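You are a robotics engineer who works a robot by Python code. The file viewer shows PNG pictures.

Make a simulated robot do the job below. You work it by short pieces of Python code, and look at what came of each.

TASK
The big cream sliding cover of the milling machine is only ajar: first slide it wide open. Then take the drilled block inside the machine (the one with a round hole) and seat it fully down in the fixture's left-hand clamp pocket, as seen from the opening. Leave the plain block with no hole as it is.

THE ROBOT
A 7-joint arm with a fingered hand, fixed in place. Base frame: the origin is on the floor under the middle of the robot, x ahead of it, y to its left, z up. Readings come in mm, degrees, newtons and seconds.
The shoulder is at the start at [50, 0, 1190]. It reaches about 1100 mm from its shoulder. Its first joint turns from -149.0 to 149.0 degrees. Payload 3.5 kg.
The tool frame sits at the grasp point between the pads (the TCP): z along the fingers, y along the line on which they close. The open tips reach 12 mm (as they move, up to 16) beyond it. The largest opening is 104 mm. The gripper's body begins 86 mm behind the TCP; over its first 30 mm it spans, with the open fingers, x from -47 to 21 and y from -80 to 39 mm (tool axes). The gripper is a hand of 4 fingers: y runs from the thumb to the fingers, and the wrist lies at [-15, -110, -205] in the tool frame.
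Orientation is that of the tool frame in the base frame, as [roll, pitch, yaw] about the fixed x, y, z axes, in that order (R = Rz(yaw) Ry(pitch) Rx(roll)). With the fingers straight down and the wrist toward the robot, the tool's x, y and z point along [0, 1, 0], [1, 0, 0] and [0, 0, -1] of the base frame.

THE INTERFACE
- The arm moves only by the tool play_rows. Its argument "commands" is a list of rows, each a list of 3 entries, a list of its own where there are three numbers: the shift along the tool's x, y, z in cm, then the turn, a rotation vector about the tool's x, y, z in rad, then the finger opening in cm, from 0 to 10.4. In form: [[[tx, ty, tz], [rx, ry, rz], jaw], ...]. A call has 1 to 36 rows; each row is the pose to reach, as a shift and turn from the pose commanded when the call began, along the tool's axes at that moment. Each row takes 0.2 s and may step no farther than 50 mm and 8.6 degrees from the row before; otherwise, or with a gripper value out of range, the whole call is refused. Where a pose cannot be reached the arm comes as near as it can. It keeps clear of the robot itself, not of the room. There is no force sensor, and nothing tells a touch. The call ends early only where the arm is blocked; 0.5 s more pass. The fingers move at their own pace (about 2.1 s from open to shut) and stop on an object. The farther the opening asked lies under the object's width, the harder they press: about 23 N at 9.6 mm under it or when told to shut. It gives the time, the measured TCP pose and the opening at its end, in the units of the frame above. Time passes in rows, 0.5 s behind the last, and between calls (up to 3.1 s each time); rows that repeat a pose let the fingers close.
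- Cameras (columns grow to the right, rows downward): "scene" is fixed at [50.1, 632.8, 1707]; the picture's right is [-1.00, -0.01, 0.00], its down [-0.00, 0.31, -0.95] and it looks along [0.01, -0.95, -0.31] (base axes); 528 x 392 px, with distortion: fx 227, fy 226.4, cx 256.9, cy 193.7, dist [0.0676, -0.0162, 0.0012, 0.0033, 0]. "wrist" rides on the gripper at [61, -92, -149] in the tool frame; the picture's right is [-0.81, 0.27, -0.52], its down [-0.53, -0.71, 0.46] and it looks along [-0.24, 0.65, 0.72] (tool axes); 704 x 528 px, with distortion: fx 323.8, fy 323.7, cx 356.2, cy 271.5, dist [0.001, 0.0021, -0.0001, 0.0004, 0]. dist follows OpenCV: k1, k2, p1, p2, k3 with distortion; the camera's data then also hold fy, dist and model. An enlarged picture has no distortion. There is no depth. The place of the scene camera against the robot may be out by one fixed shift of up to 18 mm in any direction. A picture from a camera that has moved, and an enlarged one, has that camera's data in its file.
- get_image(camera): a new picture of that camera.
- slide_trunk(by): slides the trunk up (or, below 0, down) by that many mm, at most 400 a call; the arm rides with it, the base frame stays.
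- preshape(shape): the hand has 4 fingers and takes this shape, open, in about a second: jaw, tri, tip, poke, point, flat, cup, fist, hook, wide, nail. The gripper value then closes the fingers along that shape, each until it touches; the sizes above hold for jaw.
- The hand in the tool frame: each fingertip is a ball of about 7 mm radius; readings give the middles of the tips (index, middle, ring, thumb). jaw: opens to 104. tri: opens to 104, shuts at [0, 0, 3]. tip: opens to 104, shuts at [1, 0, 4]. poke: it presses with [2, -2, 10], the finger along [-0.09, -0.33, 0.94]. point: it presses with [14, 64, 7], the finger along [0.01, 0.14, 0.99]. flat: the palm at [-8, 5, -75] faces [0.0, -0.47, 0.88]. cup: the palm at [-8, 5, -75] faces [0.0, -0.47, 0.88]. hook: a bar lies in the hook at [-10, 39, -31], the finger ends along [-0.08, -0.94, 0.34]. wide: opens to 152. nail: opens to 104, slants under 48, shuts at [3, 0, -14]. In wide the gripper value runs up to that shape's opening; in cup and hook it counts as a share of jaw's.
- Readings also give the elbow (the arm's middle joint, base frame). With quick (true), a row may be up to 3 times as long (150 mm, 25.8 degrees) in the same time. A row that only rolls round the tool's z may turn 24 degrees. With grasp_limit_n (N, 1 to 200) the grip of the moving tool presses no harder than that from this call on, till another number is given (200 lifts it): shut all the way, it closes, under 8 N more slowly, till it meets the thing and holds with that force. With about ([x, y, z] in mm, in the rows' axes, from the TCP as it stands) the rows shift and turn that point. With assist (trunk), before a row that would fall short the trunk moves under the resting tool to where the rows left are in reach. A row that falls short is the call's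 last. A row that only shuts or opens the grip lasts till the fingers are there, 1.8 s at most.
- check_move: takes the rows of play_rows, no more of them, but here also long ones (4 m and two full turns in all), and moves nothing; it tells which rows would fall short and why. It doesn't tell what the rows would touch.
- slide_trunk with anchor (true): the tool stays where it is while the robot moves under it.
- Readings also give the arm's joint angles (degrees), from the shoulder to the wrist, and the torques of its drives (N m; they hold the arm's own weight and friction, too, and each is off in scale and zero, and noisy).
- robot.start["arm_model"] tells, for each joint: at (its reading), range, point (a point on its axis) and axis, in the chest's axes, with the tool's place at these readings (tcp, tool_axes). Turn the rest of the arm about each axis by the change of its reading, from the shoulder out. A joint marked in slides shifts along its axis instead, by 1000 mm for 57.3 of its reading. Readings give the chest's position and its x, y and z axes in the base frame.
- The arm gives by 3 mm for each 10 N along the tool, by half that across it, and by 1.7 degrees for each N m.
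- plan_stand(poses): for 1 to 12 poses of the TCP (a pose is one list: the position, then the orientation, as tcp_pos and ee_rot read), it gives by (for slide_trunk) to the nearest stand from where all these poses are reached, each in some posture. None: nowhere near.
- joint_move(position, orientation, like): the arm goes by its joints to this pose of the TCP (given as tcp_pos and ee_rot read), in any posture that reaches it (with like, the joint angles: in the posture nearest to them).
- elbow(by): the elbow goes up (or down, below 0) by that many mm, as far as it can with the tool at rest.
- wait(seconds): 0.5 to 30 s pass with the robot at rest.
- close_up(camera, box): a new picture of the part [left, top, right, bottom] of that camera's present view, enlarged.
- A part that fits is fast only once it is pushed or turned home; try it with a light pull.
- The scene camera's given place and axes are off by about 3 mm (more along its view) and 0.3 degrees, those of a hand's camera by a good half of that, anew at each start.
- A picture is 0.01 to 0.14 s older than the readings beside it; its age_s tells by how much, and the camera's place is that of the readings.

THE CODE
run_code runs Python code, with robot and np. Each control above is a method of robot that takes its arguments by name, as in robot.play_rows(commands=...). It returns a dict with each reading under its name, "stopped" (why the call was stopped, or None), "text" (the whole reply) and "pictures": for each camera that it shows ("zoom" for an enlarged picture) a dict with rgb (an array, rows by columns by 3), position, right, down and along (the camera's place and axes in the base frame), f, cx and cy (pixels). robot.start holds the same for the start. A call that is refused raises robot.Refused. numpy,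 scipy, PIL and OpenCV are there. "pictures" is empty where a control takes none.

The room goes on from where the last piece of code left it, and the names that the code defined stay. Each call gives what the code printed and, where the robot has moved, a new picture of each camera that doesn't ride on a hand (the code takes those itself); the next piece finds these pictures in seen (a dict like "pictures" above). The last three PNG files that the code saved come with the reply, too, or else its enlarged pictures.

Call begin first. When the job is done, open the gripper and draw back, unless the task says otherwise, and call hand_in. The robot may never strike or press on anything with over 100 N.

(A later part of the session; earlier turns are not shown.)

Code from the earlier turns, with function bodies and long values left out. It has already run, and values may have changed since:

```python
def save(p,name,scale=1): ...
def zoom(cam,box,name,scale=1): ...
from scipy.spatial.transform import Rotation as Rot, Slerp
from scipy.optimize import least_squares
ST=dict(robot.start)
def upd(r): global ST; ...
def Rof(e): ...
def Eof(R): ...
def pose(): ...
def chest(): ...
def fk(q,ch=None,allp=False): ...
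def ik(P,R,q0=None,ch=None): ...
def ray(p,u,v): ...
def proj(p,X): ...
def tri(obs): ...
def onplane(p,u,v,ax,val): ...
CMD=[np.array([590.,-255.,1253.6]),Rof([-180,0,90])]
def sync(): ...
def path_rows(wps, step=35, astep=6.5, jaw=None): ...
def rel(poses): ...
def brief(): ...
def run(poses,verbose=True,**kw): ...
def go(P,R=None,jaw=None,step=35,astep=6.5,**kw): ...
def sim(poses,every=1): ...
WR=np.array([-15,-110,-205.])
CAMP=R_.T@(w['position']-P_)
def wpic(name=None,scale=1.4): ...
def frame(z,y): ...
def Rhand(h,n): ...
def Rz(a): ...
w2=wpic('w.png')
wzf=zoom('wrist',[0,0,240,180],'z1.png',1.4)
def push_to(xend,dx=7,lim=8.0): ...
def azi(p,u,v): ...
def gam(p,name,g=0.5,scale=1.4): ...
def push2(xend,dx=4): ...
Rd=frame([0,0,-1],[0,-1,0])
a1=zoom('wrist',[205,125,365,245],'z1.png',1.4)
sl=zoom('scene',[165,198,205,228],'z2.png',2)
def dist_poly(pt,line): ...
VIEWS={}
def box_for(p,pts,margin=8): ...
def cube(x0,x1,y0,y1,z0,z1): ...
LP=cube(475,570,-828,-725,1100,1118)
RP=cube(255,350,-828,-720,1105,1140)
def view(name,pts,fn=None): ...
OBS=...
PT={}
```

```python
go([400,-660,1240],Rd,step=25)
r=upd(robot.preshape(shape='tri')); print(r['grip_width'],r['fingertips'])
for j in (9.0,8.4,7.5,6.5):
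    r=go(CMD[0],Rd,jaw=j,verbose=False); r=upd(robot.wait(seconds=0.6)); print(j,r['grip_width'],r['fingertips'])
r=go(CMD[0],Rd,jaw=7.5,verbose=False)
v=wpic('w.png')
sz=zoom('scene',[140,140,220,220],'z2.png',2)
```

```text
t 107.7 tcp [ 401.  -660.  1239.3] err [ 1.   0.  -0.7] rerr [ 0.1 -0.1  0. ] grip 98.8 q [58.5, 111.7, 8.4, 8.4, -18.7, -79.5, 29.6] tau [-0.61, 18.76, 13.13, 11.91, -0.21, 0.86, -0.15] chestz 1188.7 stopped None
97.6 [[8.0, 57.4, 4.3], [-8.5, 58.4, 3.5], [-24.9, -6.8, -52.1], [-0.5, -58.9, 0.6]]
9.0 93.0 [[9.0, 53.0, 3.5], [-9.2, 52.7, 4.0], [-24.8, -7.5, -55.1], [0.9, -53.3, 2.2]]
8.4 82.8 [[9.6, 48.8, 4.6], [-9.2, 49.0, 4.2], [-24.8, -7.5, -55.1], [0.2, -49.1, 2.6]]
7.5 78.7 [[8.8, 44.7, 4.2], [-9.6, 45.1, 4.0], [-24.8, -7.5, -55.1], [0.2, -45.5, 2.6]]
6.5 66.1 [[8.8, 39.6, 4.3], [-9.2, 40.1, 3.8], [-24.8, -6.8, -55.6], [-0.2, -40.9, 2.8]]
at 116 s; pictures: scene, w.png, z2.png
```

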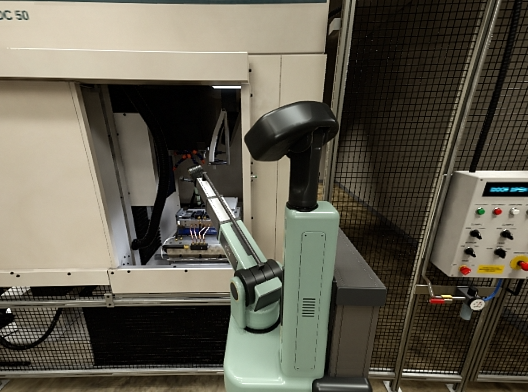

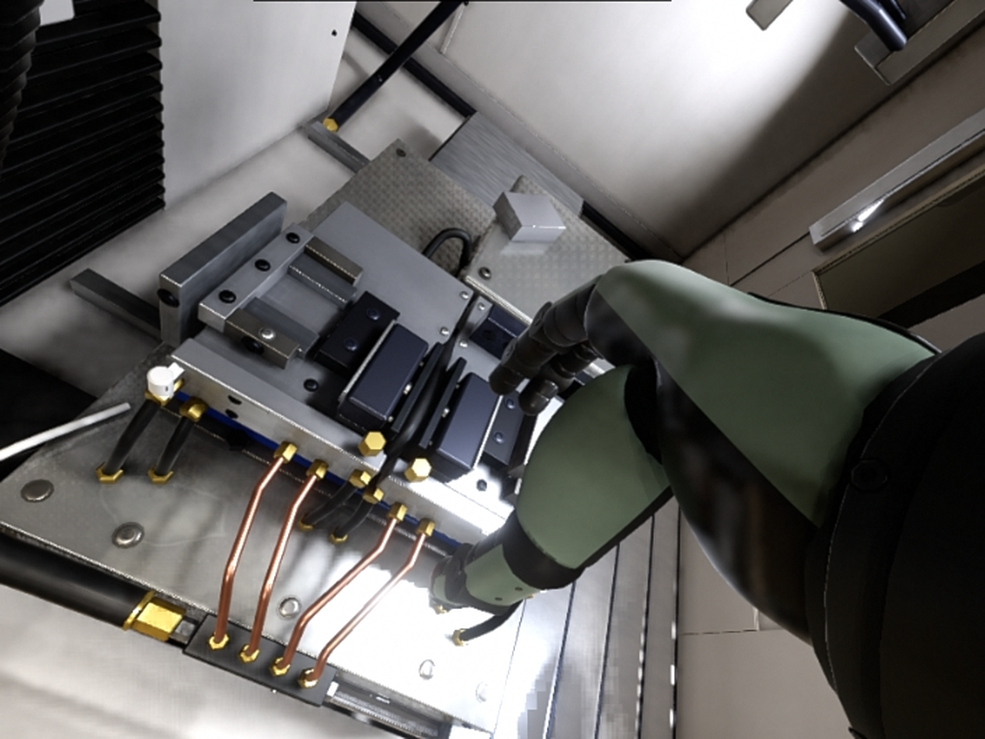

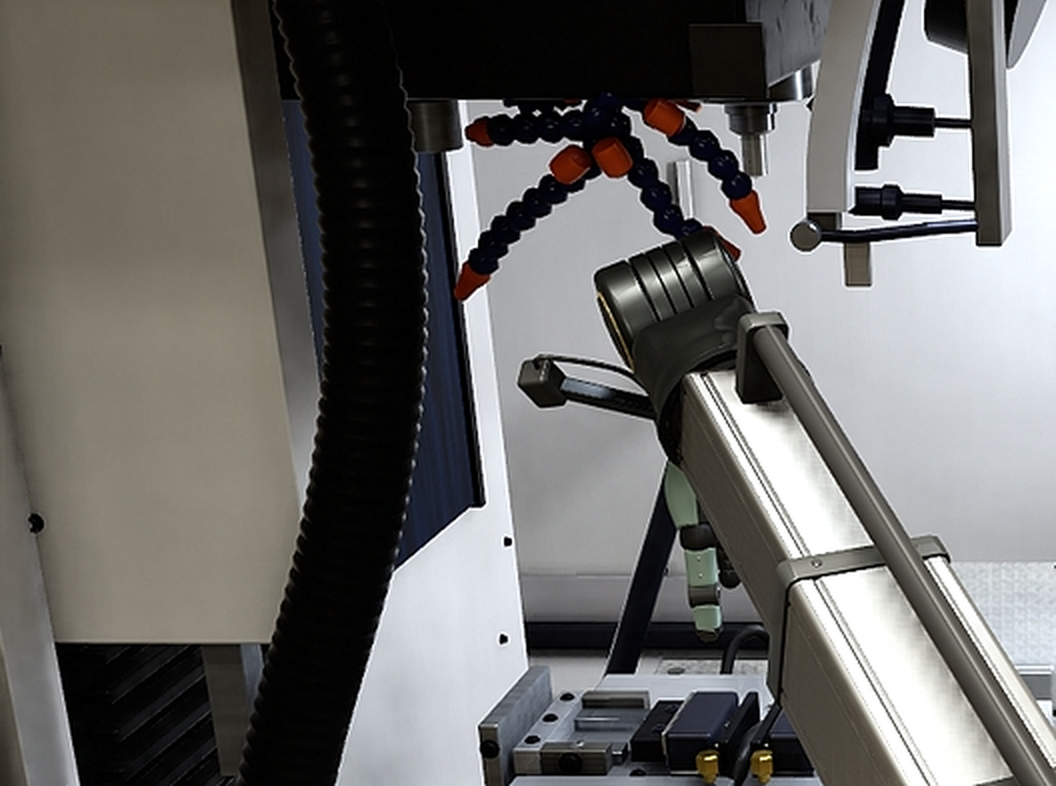

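```python
szc=sz
# scene camera shift from fixture points measured by the wrist camera
pairs=[(PT['lf_FL'],sl,(436,486)),(PT['lf_FR'],sl,(614,486)),(PT['lb_FL'],sl,(550,342)),(PT['lb_FR'],sl,(714,344)),(PT['lj_FL'],sl,(366,483))]
for X,p,uv in pairs: print(X-onplane(p,uv[0]/2,uv[1]/2,1,X[1]))
P,R=pose(); C=P+R@CAMP; print('cam',C,proj(szc,C)*2,'wrist',P+R@WR,proj(szc,P+R@WR)*2)
print('cam body',[onplane(szc,u/2,v/2,1,C[1]+8)-C for u,v in [(517,380),(565,385),(540,357),(545,407)]])
print('hose right edge',[[onplane(szc,u/2,v/2,1,y) for y in (-670,-700)] for u,v in [(427,300),(415,430),(400,530),(385,600),(362,690)]])
# jamb from wrist picture w2 and v1
print('jamb',[onplane(w2,u/1.4,v/1.4,1,y) for u,v in [(0,362),(400,560),(0,515),(420,735)] for y in (-440,-480,-520,-560)])
```

```text
[ 4.6  0.  -6.6]
[ 5.3 -0.  -7.4]
[ 4.6  0.  -7.5]
[ 3.9  0.  -7.9]
[ 4.5  0.  -7.4]
cam [ 460.8 -569.9 1386.8] [[555.6 412.2]] wrist [ 384.7 -551.1 1444.4] [[674.3 318.5]]
cam body [array([16.9,  8. , 20.5]), array([-9.4,  8. , 17.7]), array([ 2.8,  8. , 33.6]), array([2.9, 8. , 5.1])]
hose right edge [[array([ 565.1, -670. , 1429.1]), array([ 576.9, -700. , 1422.7])], [array([ 581.8, -670. , 1348.8]), array([ 594. , -700. , 1340.6])], [array([ 598.6, -670. , 1285. ]), array([ 611.2, -700. , 1275.3])], [array([ 613.5, -670. , 1239.2]), array([ 626.4, -700. , 1228.4])], [array([ 635.4, -670. , 1178.9]), array([ 648.9, -700. , 1166.7])]]
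jamb [array([ 177.5, -440. , 1311.4]), array([ 162.3, -480. , 1290.1]), array([ 147. , -520. , 1268.8]), array([ 131.8, -560. , 1247.6]), array([ 178.3, -440. , 1450.5]), array([ 163.2, -480. , 1461.9]), array([ 148.1, -520. , 1473.3]), array([ 133.1, -560. , 1484.7]), array([ 136.7, -440. , 1334.7]), array([ 111.9, -480. , 1318.9]), array([  87. , -520. , 1303.2]), array([  62.2, -560. , 1287.4]), array([ 122. , -440. , 1495.4]), array([  93.7, -480. , 1517.4]), array([  65.4, -520. , 1539.3]), array([  37.1, -560. , 1561.3])]
at 116 s; pictures: none, as the robot has not moved
```

```python
def Ry(a): return Rot.from_euler('y',a,degrees=True).as_matrix()
def Rx(a): return Rot.from_euler('x',a,degrees=True).as_matrix()
Rg=Ry(-8)@Rd; print(Rg@WR,Rg@CAMP)
go([360,-740,1200],Rg,jaw=9.0,step=20)
view('G0',RP+LP)
go([320,-787,1170],Rg,jaw=9.0,step=12)
view('G1',RP,'z1.png')
sz=zoom('scene',[195,170,275,250],'z2.png',2)
P,R=pose(); Wc=P+R@WR; d=(Wc-[50,0,1190])[:2]; d/=np.linalg.norm(d); v_=np.array([132-50,-440]); print('jamb dist',d[0]*v_[1]-d[1]*v_[0])
print([onplane(szc,u/2,v/2,1,-400) for u,v in [(778,570),(947,545)]])
```

```text
[-43.4 110.  200.9] [ 39.8  91.  154.2]
t 118.3 tcp [ 363.7 -740.7 1199.8] err [ 3.7 -0.7 -0.2] rerr [0.  0.  0.3] grip 91.7 q [66.8, 107.2, 9.1, 9.1, -8.2, -70.3, 25.8] tau [-1.49, 20.2, 10.09, 9.84, -0.17, 0.93, -0.07] chestz 1188.7 stopped None
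t 119.9 tcp [ 320.5 -787.9 1171.4] err [ 0.5 -0.9  1.4] rerr [ 0.  -0.   0.4] grip 91.7 q [71.3, 104.3, 9.7, 9.7, -5.3, -67.0, 21.5] tau [-1.15, 20.52, 7.95, 7.65, -0.17, 1.17, -0.16] chestz 1188.7 stopped None
jamb dist -61.512951676323354
[array([ 301.5, -400. , 1352.2]), array([ 217.9, -400. , 1365.3])]
at 120 s; pictures: scene, z1.png, z2.png
```

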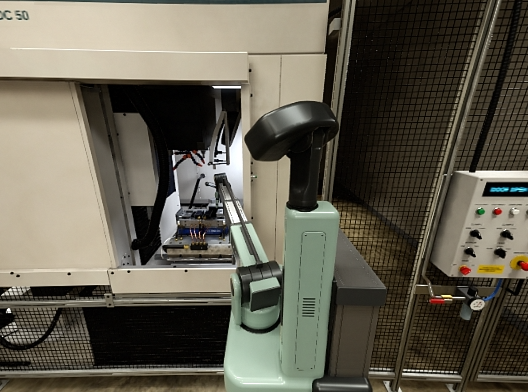

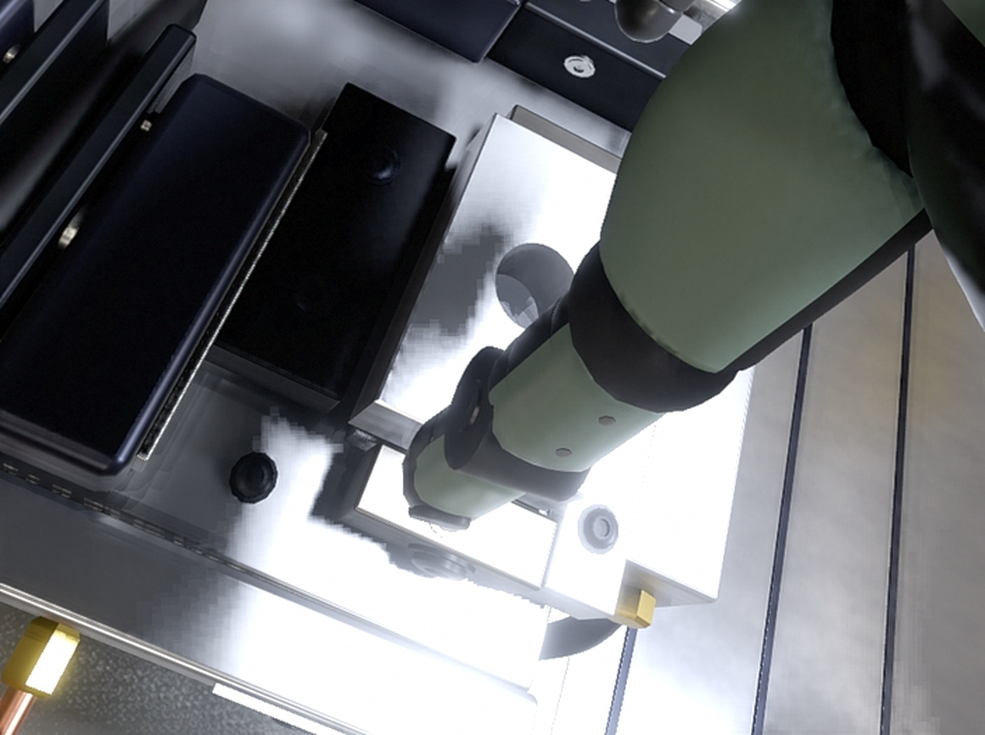

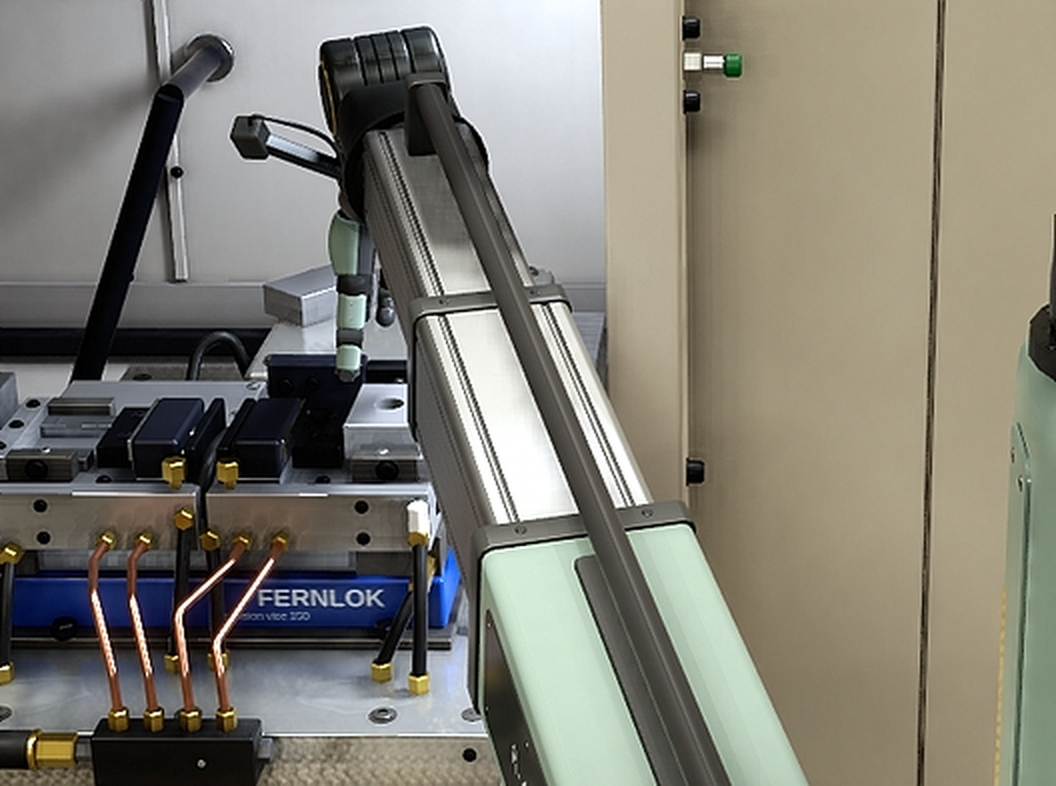

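```python
def add(view,d):
    for n,uv in d.items(): OBS.setdefault(n,{})[view]=uv
add('G1',dict(b_BL=(495,114),b_FL=(379,399),b_FLbot=(348,423),rf_FL=(355,508),rf_BL=(383,445),rf_FR=(541,587),rb_BL=(516,105),rc_BR=(455,137),rc_BL=(348,83),rc_FR=(336,396),plate_screw=(579,66),rs1=(598,526)))
gam(VIEWS['G0']['z'],'z1.png',0.8)
go([305.7,-787,1145],Rg,jaw=9.0,step=8)
view('G2',RP,'z2.png')
sz=zoom('scene',[205,195,245,225],'z3.png',2)
P,R=pose(); tips=[P+R@np.array(t) for t in ST['fingertips']]; print(np.array(tips)); print(proj(sz,np.array(tips)-[4.6,0,-7.3])*2)
```

```text
t 121.0 tcp [ 306.8 -787.2 1144.8] err [ 1.1 -0.2 -0.2] rerr [0.  0.  0.3] grip 91.7 q [72.4, 102.5, 9.3, 9.3, -4.7, -65.0, 20.5] tau [-0.85, 20.39, 6.79, 7.79, -0.08, 1.12, -0.22] chestz 1188.7 stopped None
[[ 316.5 -839.2 1141.9]
 [ 298.5 -839.5 1140.1]
 [ 274.5 -780.6 1196.4]
 [ 307.5 -733.8 1142.1]]
[[412.1 268.9]
 [480.6 275. ]
 [530.6 149.5]
 [380.6 418.7]]
at 121 s; pictures: scene, z1.png, z2.png, z3.png
```

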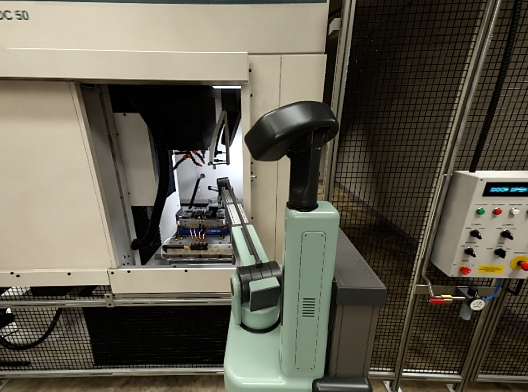

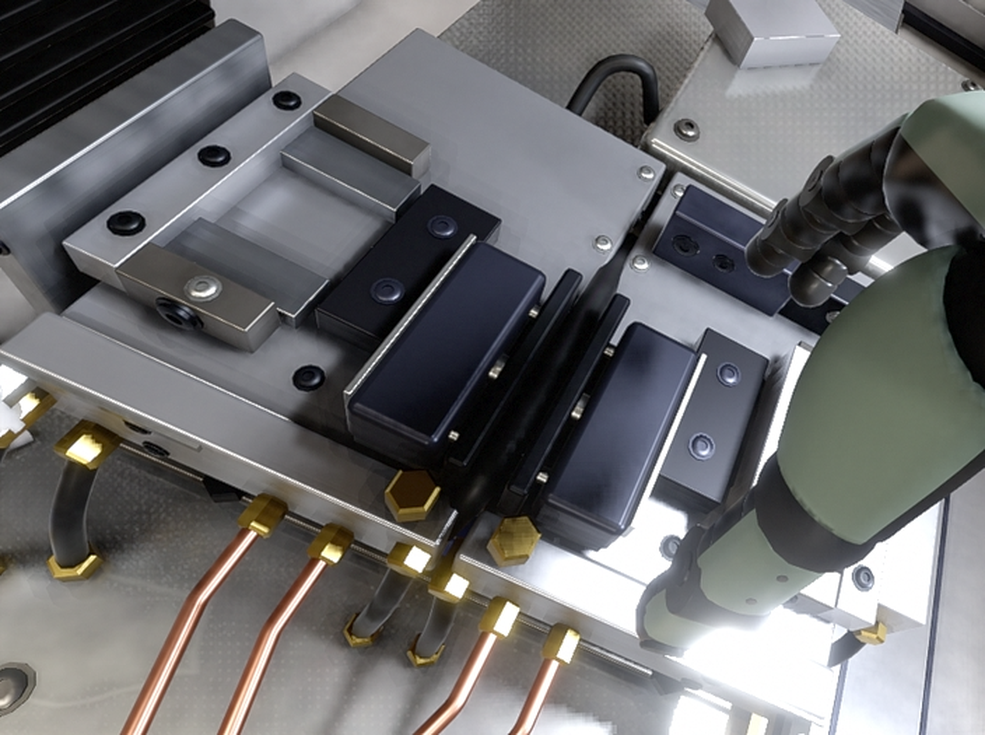

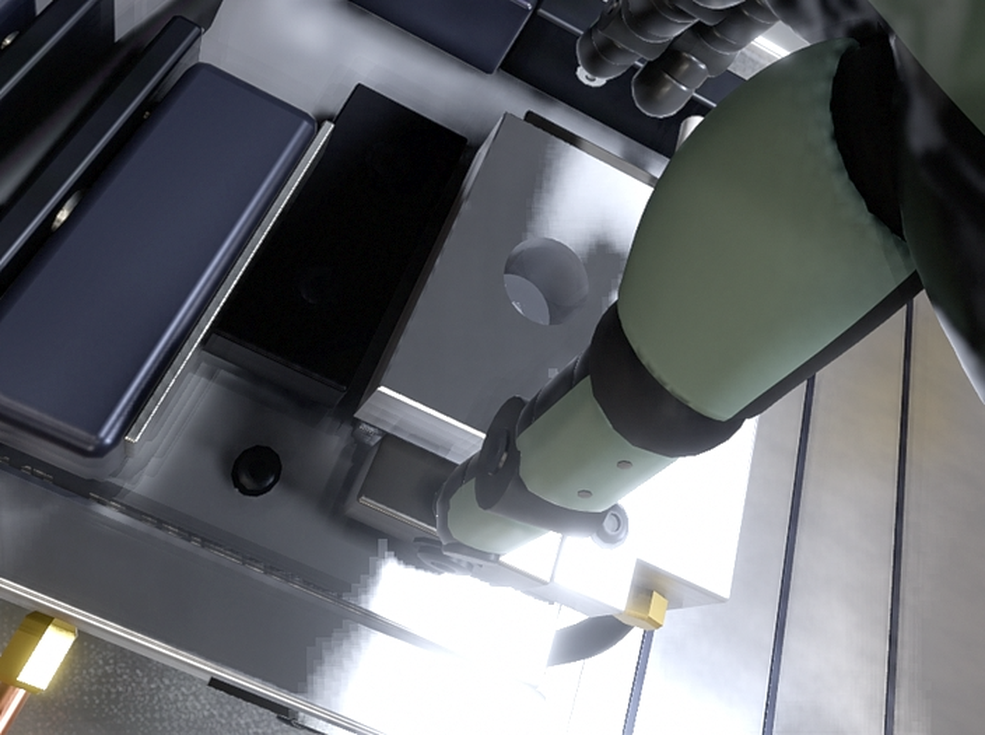

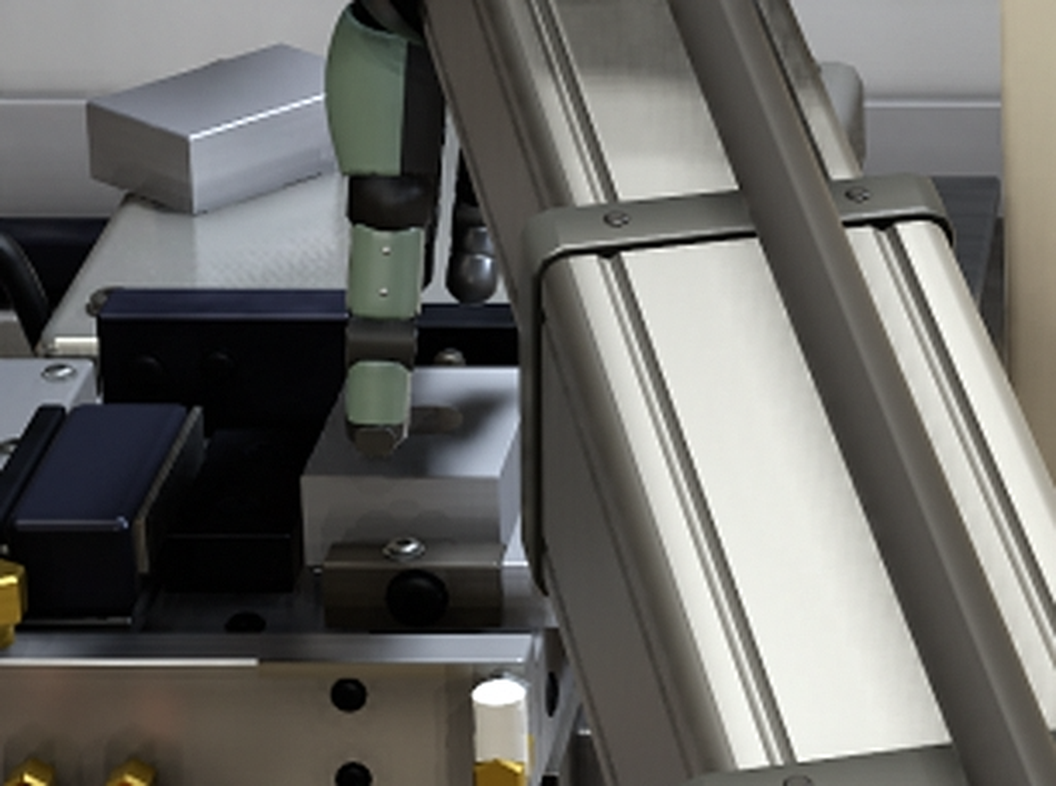

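```python
add('G0',dict(lf_BL=(152,241),lf_BR=(274,303),lf_FL=(117,269),lf_FR=(245,329),lb_FL=(314,113),lb_FR=(416,159),lb_BL=(335,94),lb_BR=(432,144),lc_BL=(433,183),lc_FL=(316,310),lrp_FL=(282,151),lrp_FR=(394,210),lfp_BL=(202,217),lfp_BR=(330,280),lj_FL=(63,244),lj_BL=(294,72),rc_BL=(709,328),rc_BR=(769,360),rc_FR=(722,505),b_BL=(798,345),rs1=(864,577)))
add('G2',dict(b_BL=(507,113),b_FL=(379,386),b_FLbot=(354,416),rf_FL=(359,497),rf_BL=(385,435),rf_FR=(550,581),rb_BL=(528,111),rc_BR=(467,138),rc_BL=(359,84),rc_FR=(347,391)))
def camcorr(p,dt,dr):
    q=dict(p); M=Rot.from_rotvec(dr).as_matrix()
    q['position']=np.array(p['position'])+dt
    for a in ('right','down','along'): q[a]=M@np.array(p[a])
    return q
def fproj(p,X):
    X=np.atleast_2d(X)-p['position']; z=X@p['along']
    return np.stack([p['cx']+p['f']*(X@p['right'])/z,p['cy']+p['f']*(X@p['down'])/z],1)
def unpx(uv): return (np.array(uv,float)+.5)/1.4-.5
def BA(skip=()):
    names=[n for n in OBS if len([v for v in OBS[n] if v not in skip])>=2]; vs=sorted({v for n in names for v in OBS[n]}-set(skip))
    def cams(x):
        e=x[:6]; out={}
        for i,v in enumerate(vs):
            p=VIEWS[v]['z']; B=np.array([p['right'],p['down'],p['along']]).T; d=x[6+6*i:12+6*i]
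            out[v]=camcorr(p,B@e[:3]+d[:3],np.radians(B@e[3:]+d[3:]))
        return out
    n0=6+6*len(vs)
    def f(x):
        C=cams(x); X=x[n0:].reshape(-1,3); r=[x[:3]/1.8,x[3:6]/0.2]
        d=x[6:n0].reshape(-1,6); r+= [d[:,:3].ravel()/0.8,d[:,3:].ravel()/0.15]
        for j,n in enumerate(names):
            for v,uv in OBS[n].items():
                if v in C: r.append((fproj(C[v],X[j])[0]-unpx(uv))/(1.0 if n[:3] not in('pin','pla') else 3))
        return np.concatenate(r)
    x0=np.r_[np.zeros(n0),np.array([PT[n] for n in names]).ravel()]
    s=least_squares(f,x0,loss='soft_l1',f_scale=2)
    print('extr',np.round(s.x[:6],2),'rms',np.sqrt(np.mean(s.fun[n0:]**2)))
    for i,v in enumerate(vs): print(v,np.round(s.x[6+6*i:12+6*i]*[1,1,1,10,10,10],1))
    return dict(zip(names,s.x[n0:].reshape(-1,3))),cams(s.x),s.x[:6]
PB,CB,EX=BA()
for n in PB: print(n,PB[n])
```

```text
extr [-1.2 -0.1 -0.1  0.  -0.  -0.2] rms 0.5537864777576698
G0 [ 0.6 -0.   0.1 -0.  -0.4  1. ]
G1 [ 0.1 -0.1  0.3 -0.7  0.1 -0. ]
G2 [ 0.1  0.9  0.1  0.6 -0.1  0.6]
L1 [ 0.1 -0.   0.3 -0.8 -0.2  0.1]
L2 [-0.4 -0.3  0.3 -1.   0.3  0.1]
L3 [-0.1 -0.6 -0.2 -0.7  0.5 -0.1]
R0 [-0.1  0.1 -0.  -0.1 -0.4 -0.8]
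R1 [-0.1 -0.1 -0.1 -0.  -0.3 -1. ]
R2 [ 0.5 -0.5  0.1 -0.5 -0.2  0.8]
R3 [-0.2  0.4 -0.3  1.   0.  -0.2]
R4 [-0.6  0.1 -0.7  1.2  0.9  0.2]
b_BL [ 330.  -825.8 1117.4]
b_FL [ 330.1 -750.8 1117.5]
b_FR [ 280.5 -750.5 1117.6]
b_BR [ 280.9 -825.3 1118.8]
b_FLbot [ 330.2 -750.7 1093.1]
rf_FL [ 322.7 -734.4 1100.2]
rf_BL [ 322.6 -747.6 1101. ]
rf_FR [ 278.  -734.9 1100.3]
rb_BL [ 323.1 -841.  1102.3]
rc_BR [ 335.1 -824.3 1099.9]
rc_BL [ 367.2 -824.4 1099.7]
rc_FR [ 335.2 -752.4 1101.2]
pin_tip [ 275.1 -836.6 1109.1]
pin_base [ 275.2 -859.8 1109.4]
plate_screw [ 310.6 -861.6 1104.4]
plate_BL [ 334.4 -880.8 1114.4]
plate_BR [ 260.9 -880.  1115.2]
rs1 [ 269.1 -750.3 1101.5]
rs2 [ 269.3 -788.3 1101.7]
rs3 [ 269.2 -826.9 1101.6]
rfs [ 303.4 -741.1 1102.2]
lf_BL [ 556.5 -747.4 1102.1]
lf_BR [ 512.6 -747.  1102.1]
lf_FL [ 556.4 -733.9 1102.4]
lf_FR [ 512.4 -733.7 1102.4]
lb_FL [ 556.5 -827.6 1102.3]
lb_FR [ 512.4 -828.2 1101.6]
lb_BL [ 557.  -841.2 1101.8]
lb_BR [ 512.7 -841.1 1102.2]
lc_BL [ 500.6 -823.2 1101.8]
lc_FL [ 500.5 -751.4 1102.4]
lrp_FL [ 556.7 -808.1 1093.7]
lrp_FR [ 507.3 -807.6 1094.6]
lfp_BL [ 556.6 -767.  1094.4]
lfp_BR [ 507.4 -767.4 1094.3]
lj_FL [ 574.2 -734.9 1101.9]
lj_BL [ 574.8 -841.3 1101.9]
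at 121 s; pictures: none, as the robot has not moved
```

```python
go([304.6,-788.2,1128],Rg,jaw=9.0,step=5)
go([304.6,-788.2,1115.5],Rg,jaw=9.0,step=3)
print(ST['fingertips'])
view('G3',RP,'z2.png')
sz=zoom('scene',[205,195,245,225],'z3.png',2)
```

```text
t 122.3 tcp [ 306.2 -789.1 1127.4] err [ 1.6 -0.9 -0.6] rerr [0.  0.  0.3] grip 91.7 q [72.5, 101.1, 9.3, 9.3, -4.7, -63.7, 20.6] tau [-0.98, 20.11, 5.79, 6.39, -0.08, 1.17, -0.11] chestz 1188.7 stopped None
t 123.6 tcp [ 306.6 -788.7 1115.4] err [ 2.  -0.5 -0.1] rerr [0.  0.  0.3] grip 91.7 q [72.5, 100.2, 9.2, 9.2, -4.7, -62.7, 20.7] tau [-1.2, 20.54, 5.67, 6.44, -0.01, 0.91, -0.23] chestz 1188.7 stopped None
[[8.9, 52.0, 4.2], [-9.2, 52.3, 3.5], [-24.8, -6.8, -55.6], [0.6, -53.4, 2.8]]
at 124 s; pictures: scene, z2.png, z3.png
```

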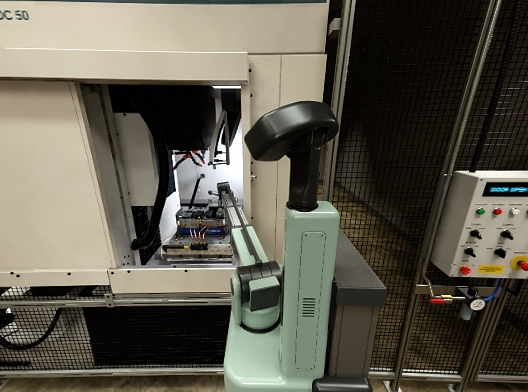

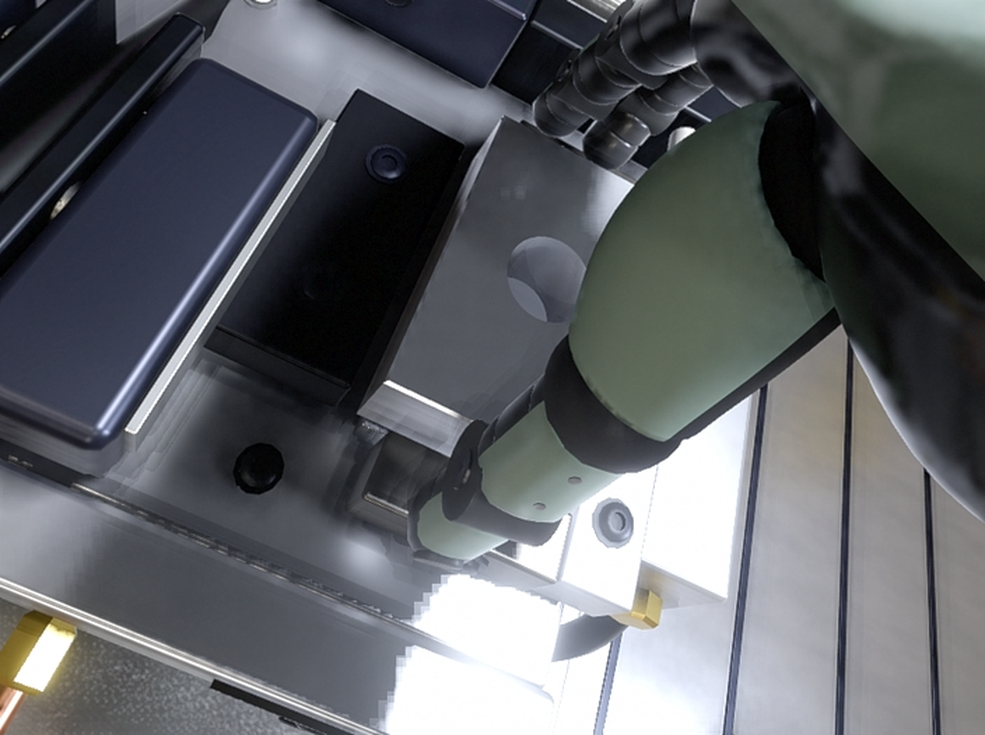

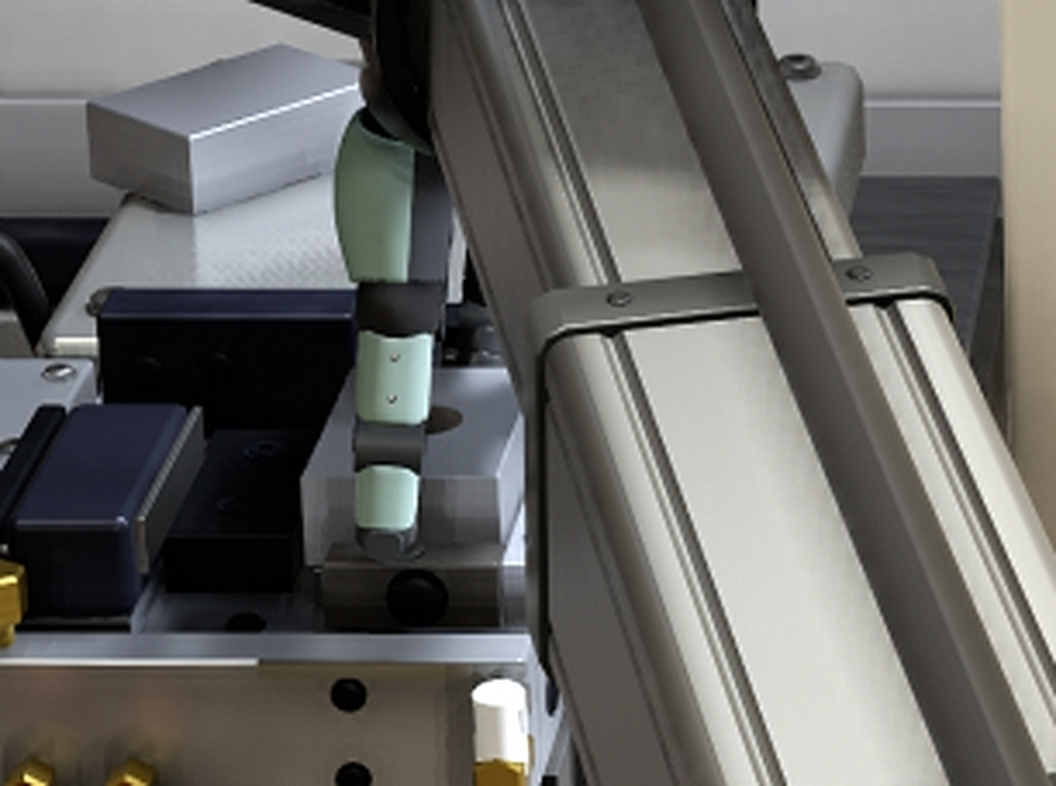

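```python
go([304.6,-788.2,1116.5],Rg,jaw=9.0,step=3)
go(CMD[0],Rg,jaw=7.8); 
go(CMD[0],Rg,jaw=6.0); upd(robot.wait(seconds=0.8)); brief(); print(ST['fingertips'])
view('G4',RP,'z2.png')
sz=zoom('scene',[205,195,245,225],'z3.png',2)
```

```text
t 124.3 tcp [ 305.4 -788.3 1116.8] err [ 0.8 -0.1  0.3] rerr [0.  0.  0.3] grip 87.3 q [72.6, 100.3, 9.2, 9.2, -4.7, -62.8, 20.6] tau [-1.09, 20.28, 4.87, 6.51, -0.05, 1.15, -0.09] chestz 1188.6 stopped None
t 125.5 tcp [ 305.5 -788.8 1116.9] err [ 0.9 -0.6  0.4] rerr [0.1 0.  0.3] grip 78.8 q [72.6, 100.3, 9.2, 9.2, -4.7, -62.9, 20.6] tau [-0.69, 19.32, 5.55, 6.96, -0.15, 1.05, -0.12] chestz 1188.6 stopped None
t 126.5 tcp [ 305.5 -788.3 1117.3] err [ 0.9 -0.1  0.8] rerr [0.2 0.  0.2] grip 70.3 q [72.6, 100.3, 9.3, 9.3, -4.7, -63.0, 20.6] tau [-0.87, 19.74, 5.62, 6.76, -0.12, 1.19, -0.19] chestz 1188.7 stopped None
t 127.3 tcp [ 305.4 -788.3 1117.3] err [ 0.8 -0.1  0.8] rerr [0.1 0.  0.2] grip 68.6 q [72.6, 100.3, 9.2, 9.2, -4.7, -62.9, 20.6] tau [-0.87, 19.13, 6.11, 6.97, -0.18, 1.15, -0.15] chestz 1188.7 stopped None
[[9.1, 39.4, 4.4], [-9.5, 40.7, 4.0], [-25.0, -6.1, -64.1], [0.3, -43.3, 2.5]]
at 127 s; pictures: scene, z2.png, z3.png
```

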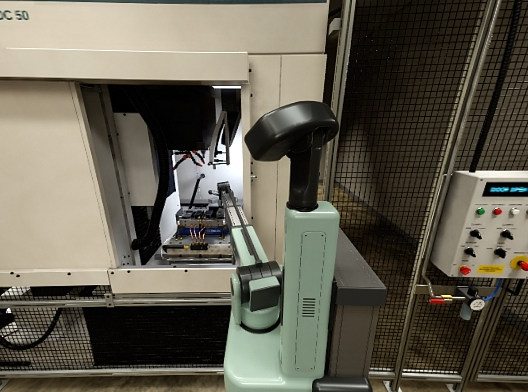

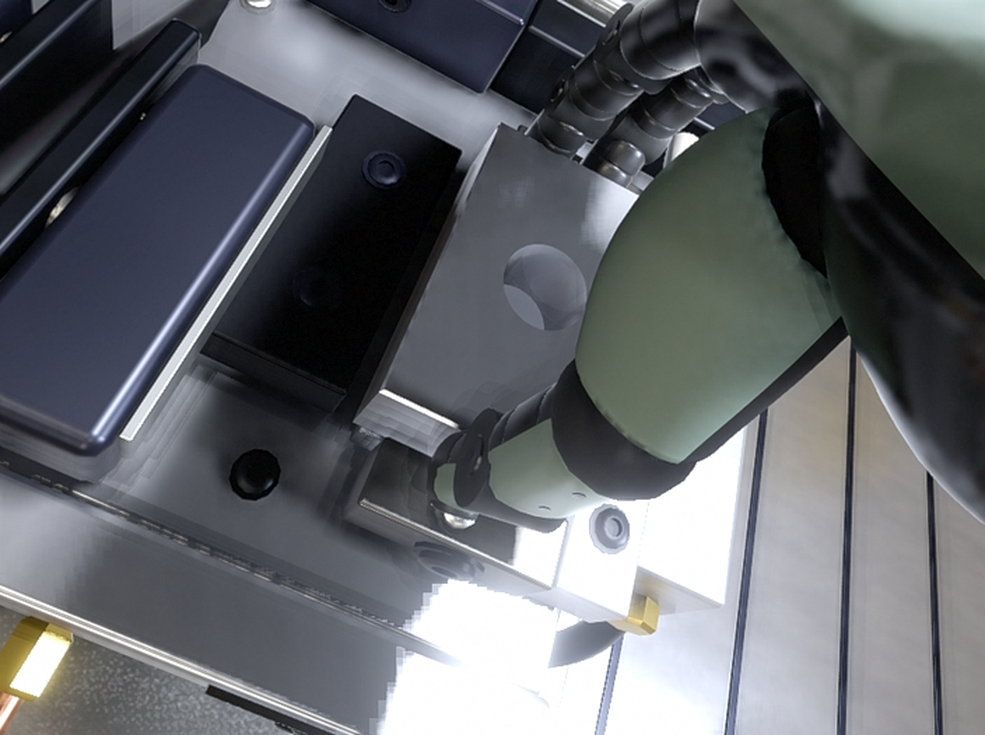

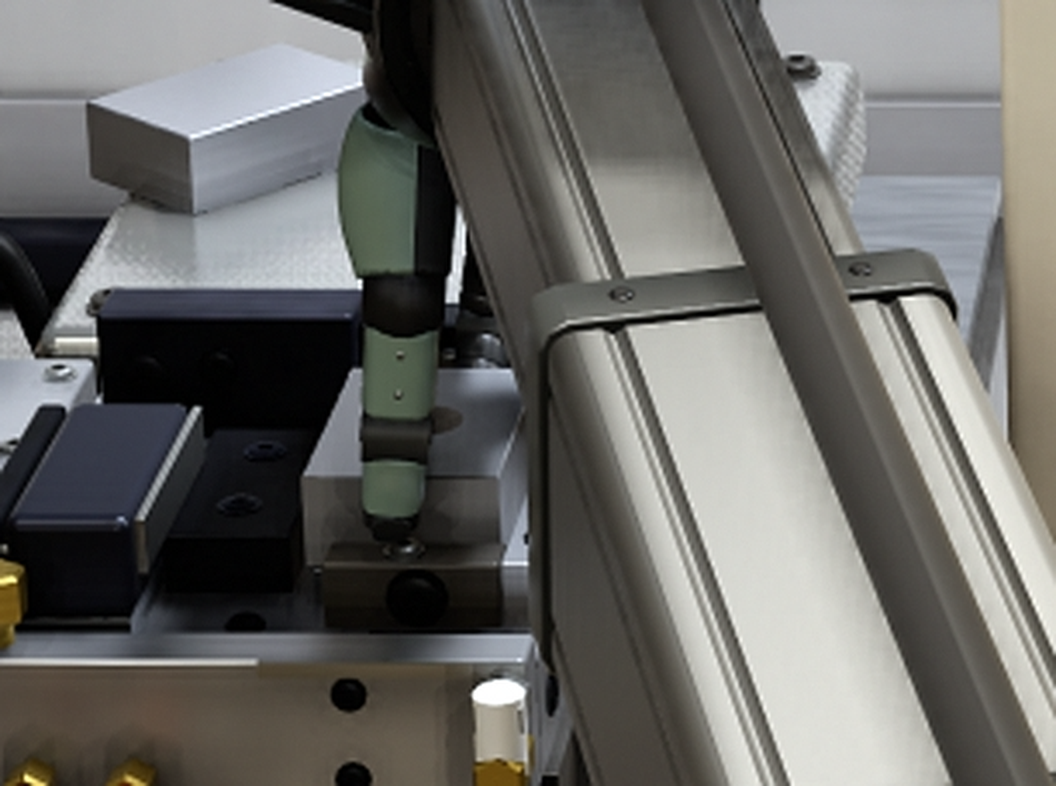

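```python
PG=pose()[0].copy(); CG=CMD[0].copy()
go(CG+[0,0,15],Rg,jaw=6.0,step=2.5); print(ST['fingertips'])
view('G5',RP,'z2.png')
sz=zoom('scene',[205,195,245,225],'z3.png',2)
```

```text
t 128.9 tcp [ 307.1 -788.8 1130.3] err [ 2.5 -0.6 -1.2] rerr [-0.  -0.   0.2] grip 68.6 q [72.5, 101.4, 9.3, 9.3, -4.7, -63.9, 20.6] tau [-0.78, 22.57, 6.38, 7.31, -0.08, 1.28, -0.1] chestz 1188.6 stopped None
[[8.2, 40.4, 4.1], [-7.7, 41.2, 4.1], [-25.1, -4.7, -66.5], [0.3, -43.3, 2.5]]
at 129 s; pictures: scene, z2.png, z3.png
```

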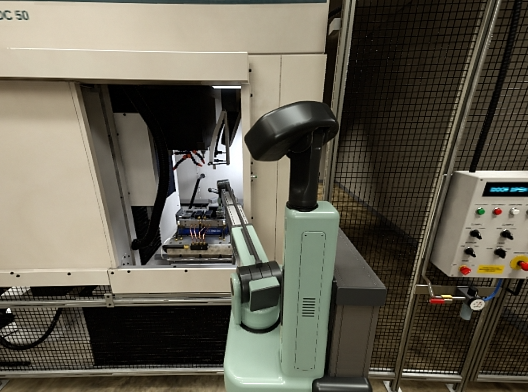

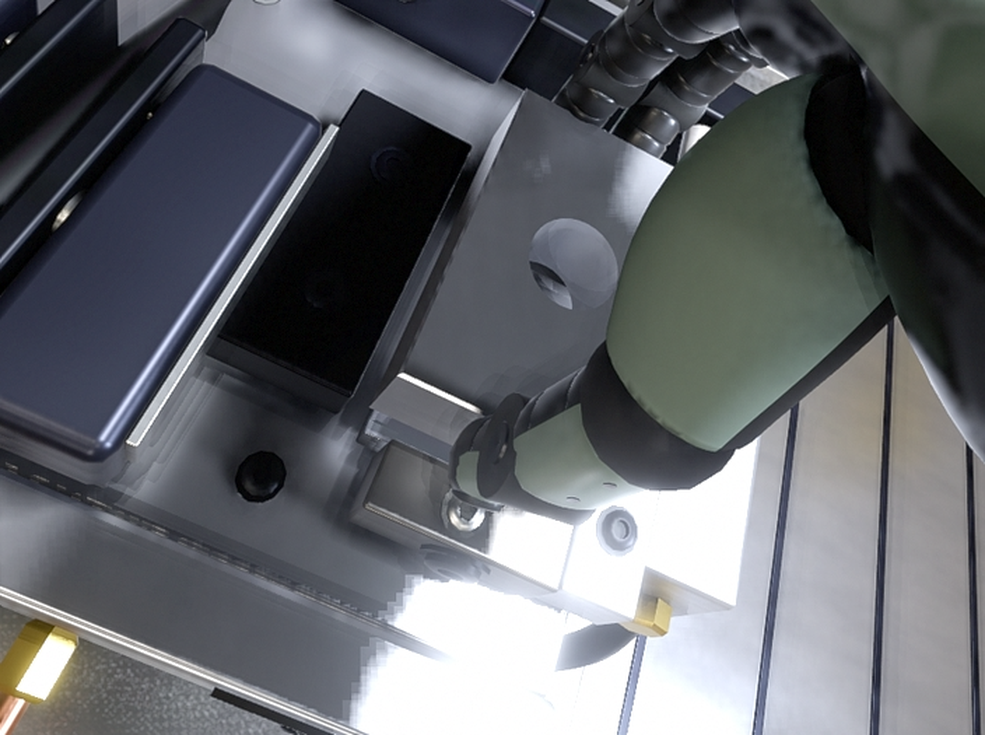

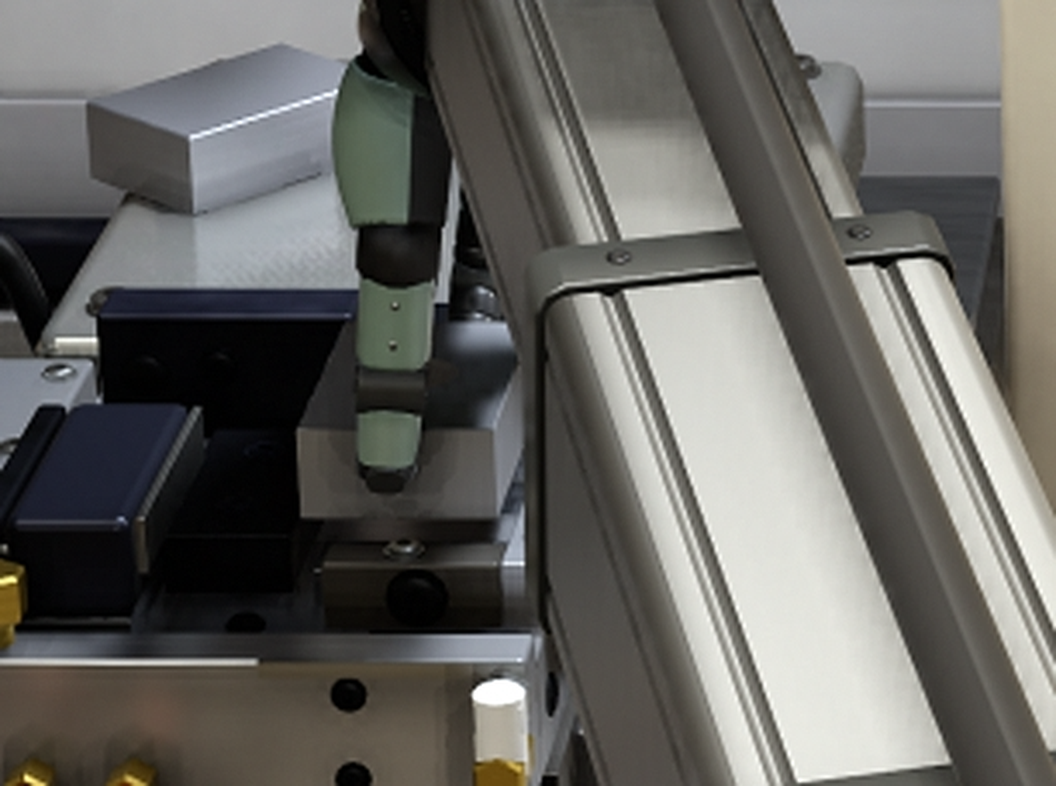

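```python
go(CG+[2,0,46],Rg,jaw=6.0,step=6)
go([495,CG[1],CG[2]+46],Rg,jaw=6.0,step=10); print(ST['fingertips'])
view('P1',LP+cube(470,520,-826,-750,1140,1165),'z2.png')
sz=zoom('scene',[140,160,220,230],'z3.png',2)
```

```text
t 130.6 tcp [ 307.5 -789.2 1162.1] err [ 0.9 -1.  -0.4] rerr [-0.  -0.   0.2] grip 68.0 q [72.4, 103.8, 9.5, 9.5, -4.7, -66.3, 20.5] tau [-1.24, 22.66, 8.67, 8.84, -0.03, 1.26, -0.11] chestz 1188.6 stopped None
t 135.0 tcp [ 496.2 -788.3 1161.2] err [ 1.2 -0.1 -1.3] rerr [-0.  -0.   0.2] grip 67.9 q [59.2, 102.4, 11.7, 11.7, -13.3, -67.0, 34.5] tau [-0.56, 25.43, 7.05, 7.6, -0.25, 1.33, -0.17] chestz 1188.6 stopped None
[[9.1, 40.6, 3.2], [-8.6, 41.6, 4.4], [-24.7, -3.6, -66.6], [0.5, -42.6, 3.2]]
at 135 s; pictures: scene, z2.png, z3.png
```

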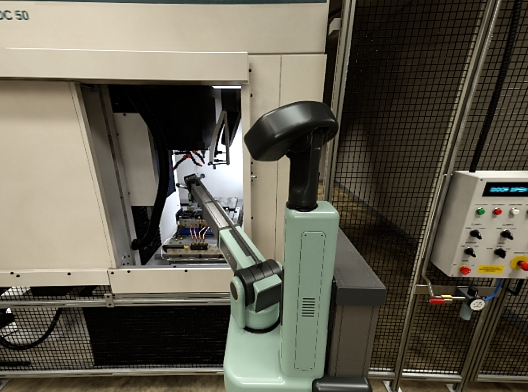

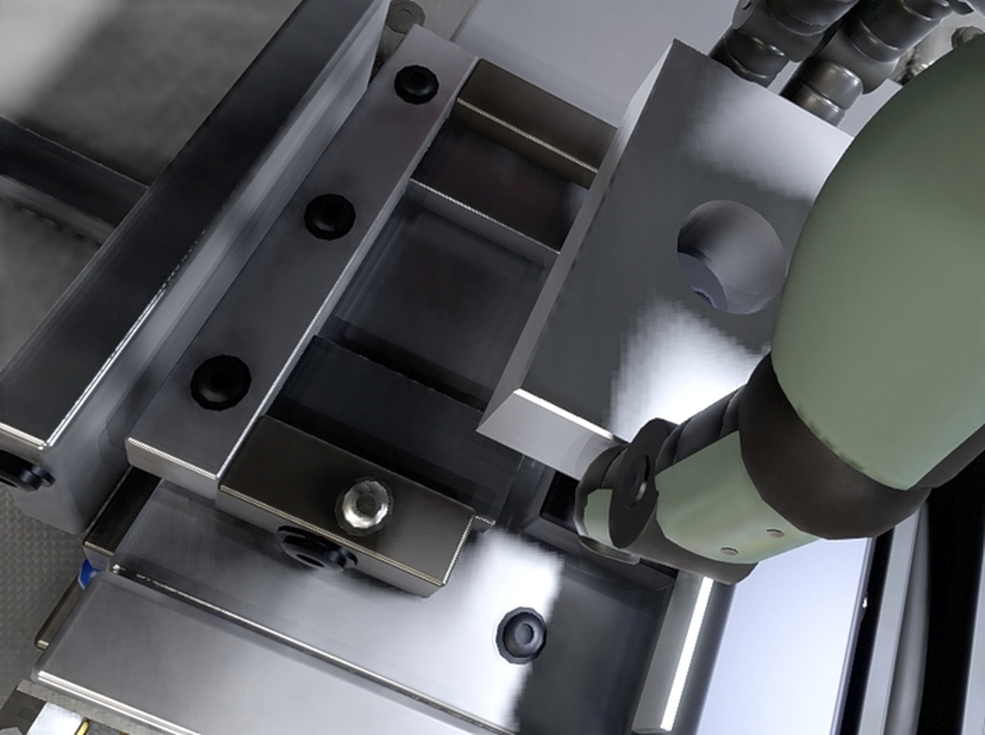

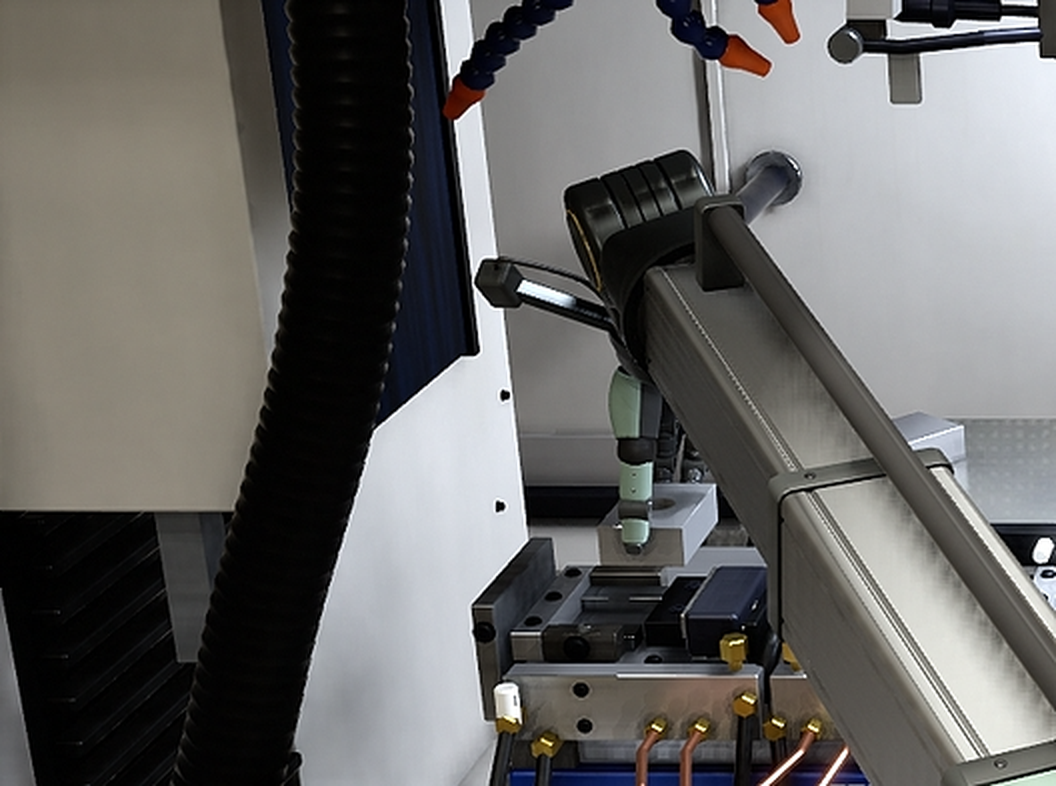

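```python
go([510,-787.5,CG[2]+30],Rg,jaw=6.0,step=5)
go([527,-787.5,CG[2]+19],Rg,jaw=6.0,step=4); print(ST['fingertips'])
view('P2',LP+cube(502,553,-826,-750,1112,1138),'z2.png')
sz=zoom('scene',[165,195,205,225],'z3.png',2)
szz=zoom('scene',[140,160,220,230],'z1.png',2)
```

```text
t 136.3 tcp [ 512.3 -789.3 1146.2] err [ 2.3 -1.8 -0.3] rerr [-0.   0.1  0.2] grip 67.9 q [58.3, 101.3, 11.8, 11.8, -14.0, -66.1, 35.8] tau [-1.38, 24.73, 6.43, 7.52, -0.32, 1.34, -0.08] chestz 1188.6 stopped None
t 138.7 tcp [ 528.1 -789.1 1133.6] err [ 1.1 -1.6 -1.9] rerr [-0.  -0.   0.2] grip 67.9 q [57.3, 100.4, 12.0, 12.0, -14.7, -65.4, 37.1] tau [-0.93, 25.81, 5.62, 7.01, -0.22, 1.25, -0.14] chestz 1188.6 stopped None
[[9.1, 40.6, 3.2], [-8.6, 41.6, 4.4], [-24.7, -3.6, -66.6], [-1.0, -43.4, 3.1]]
at 139 s; pictures: scene, z2.png, z3.png, z1.png
```

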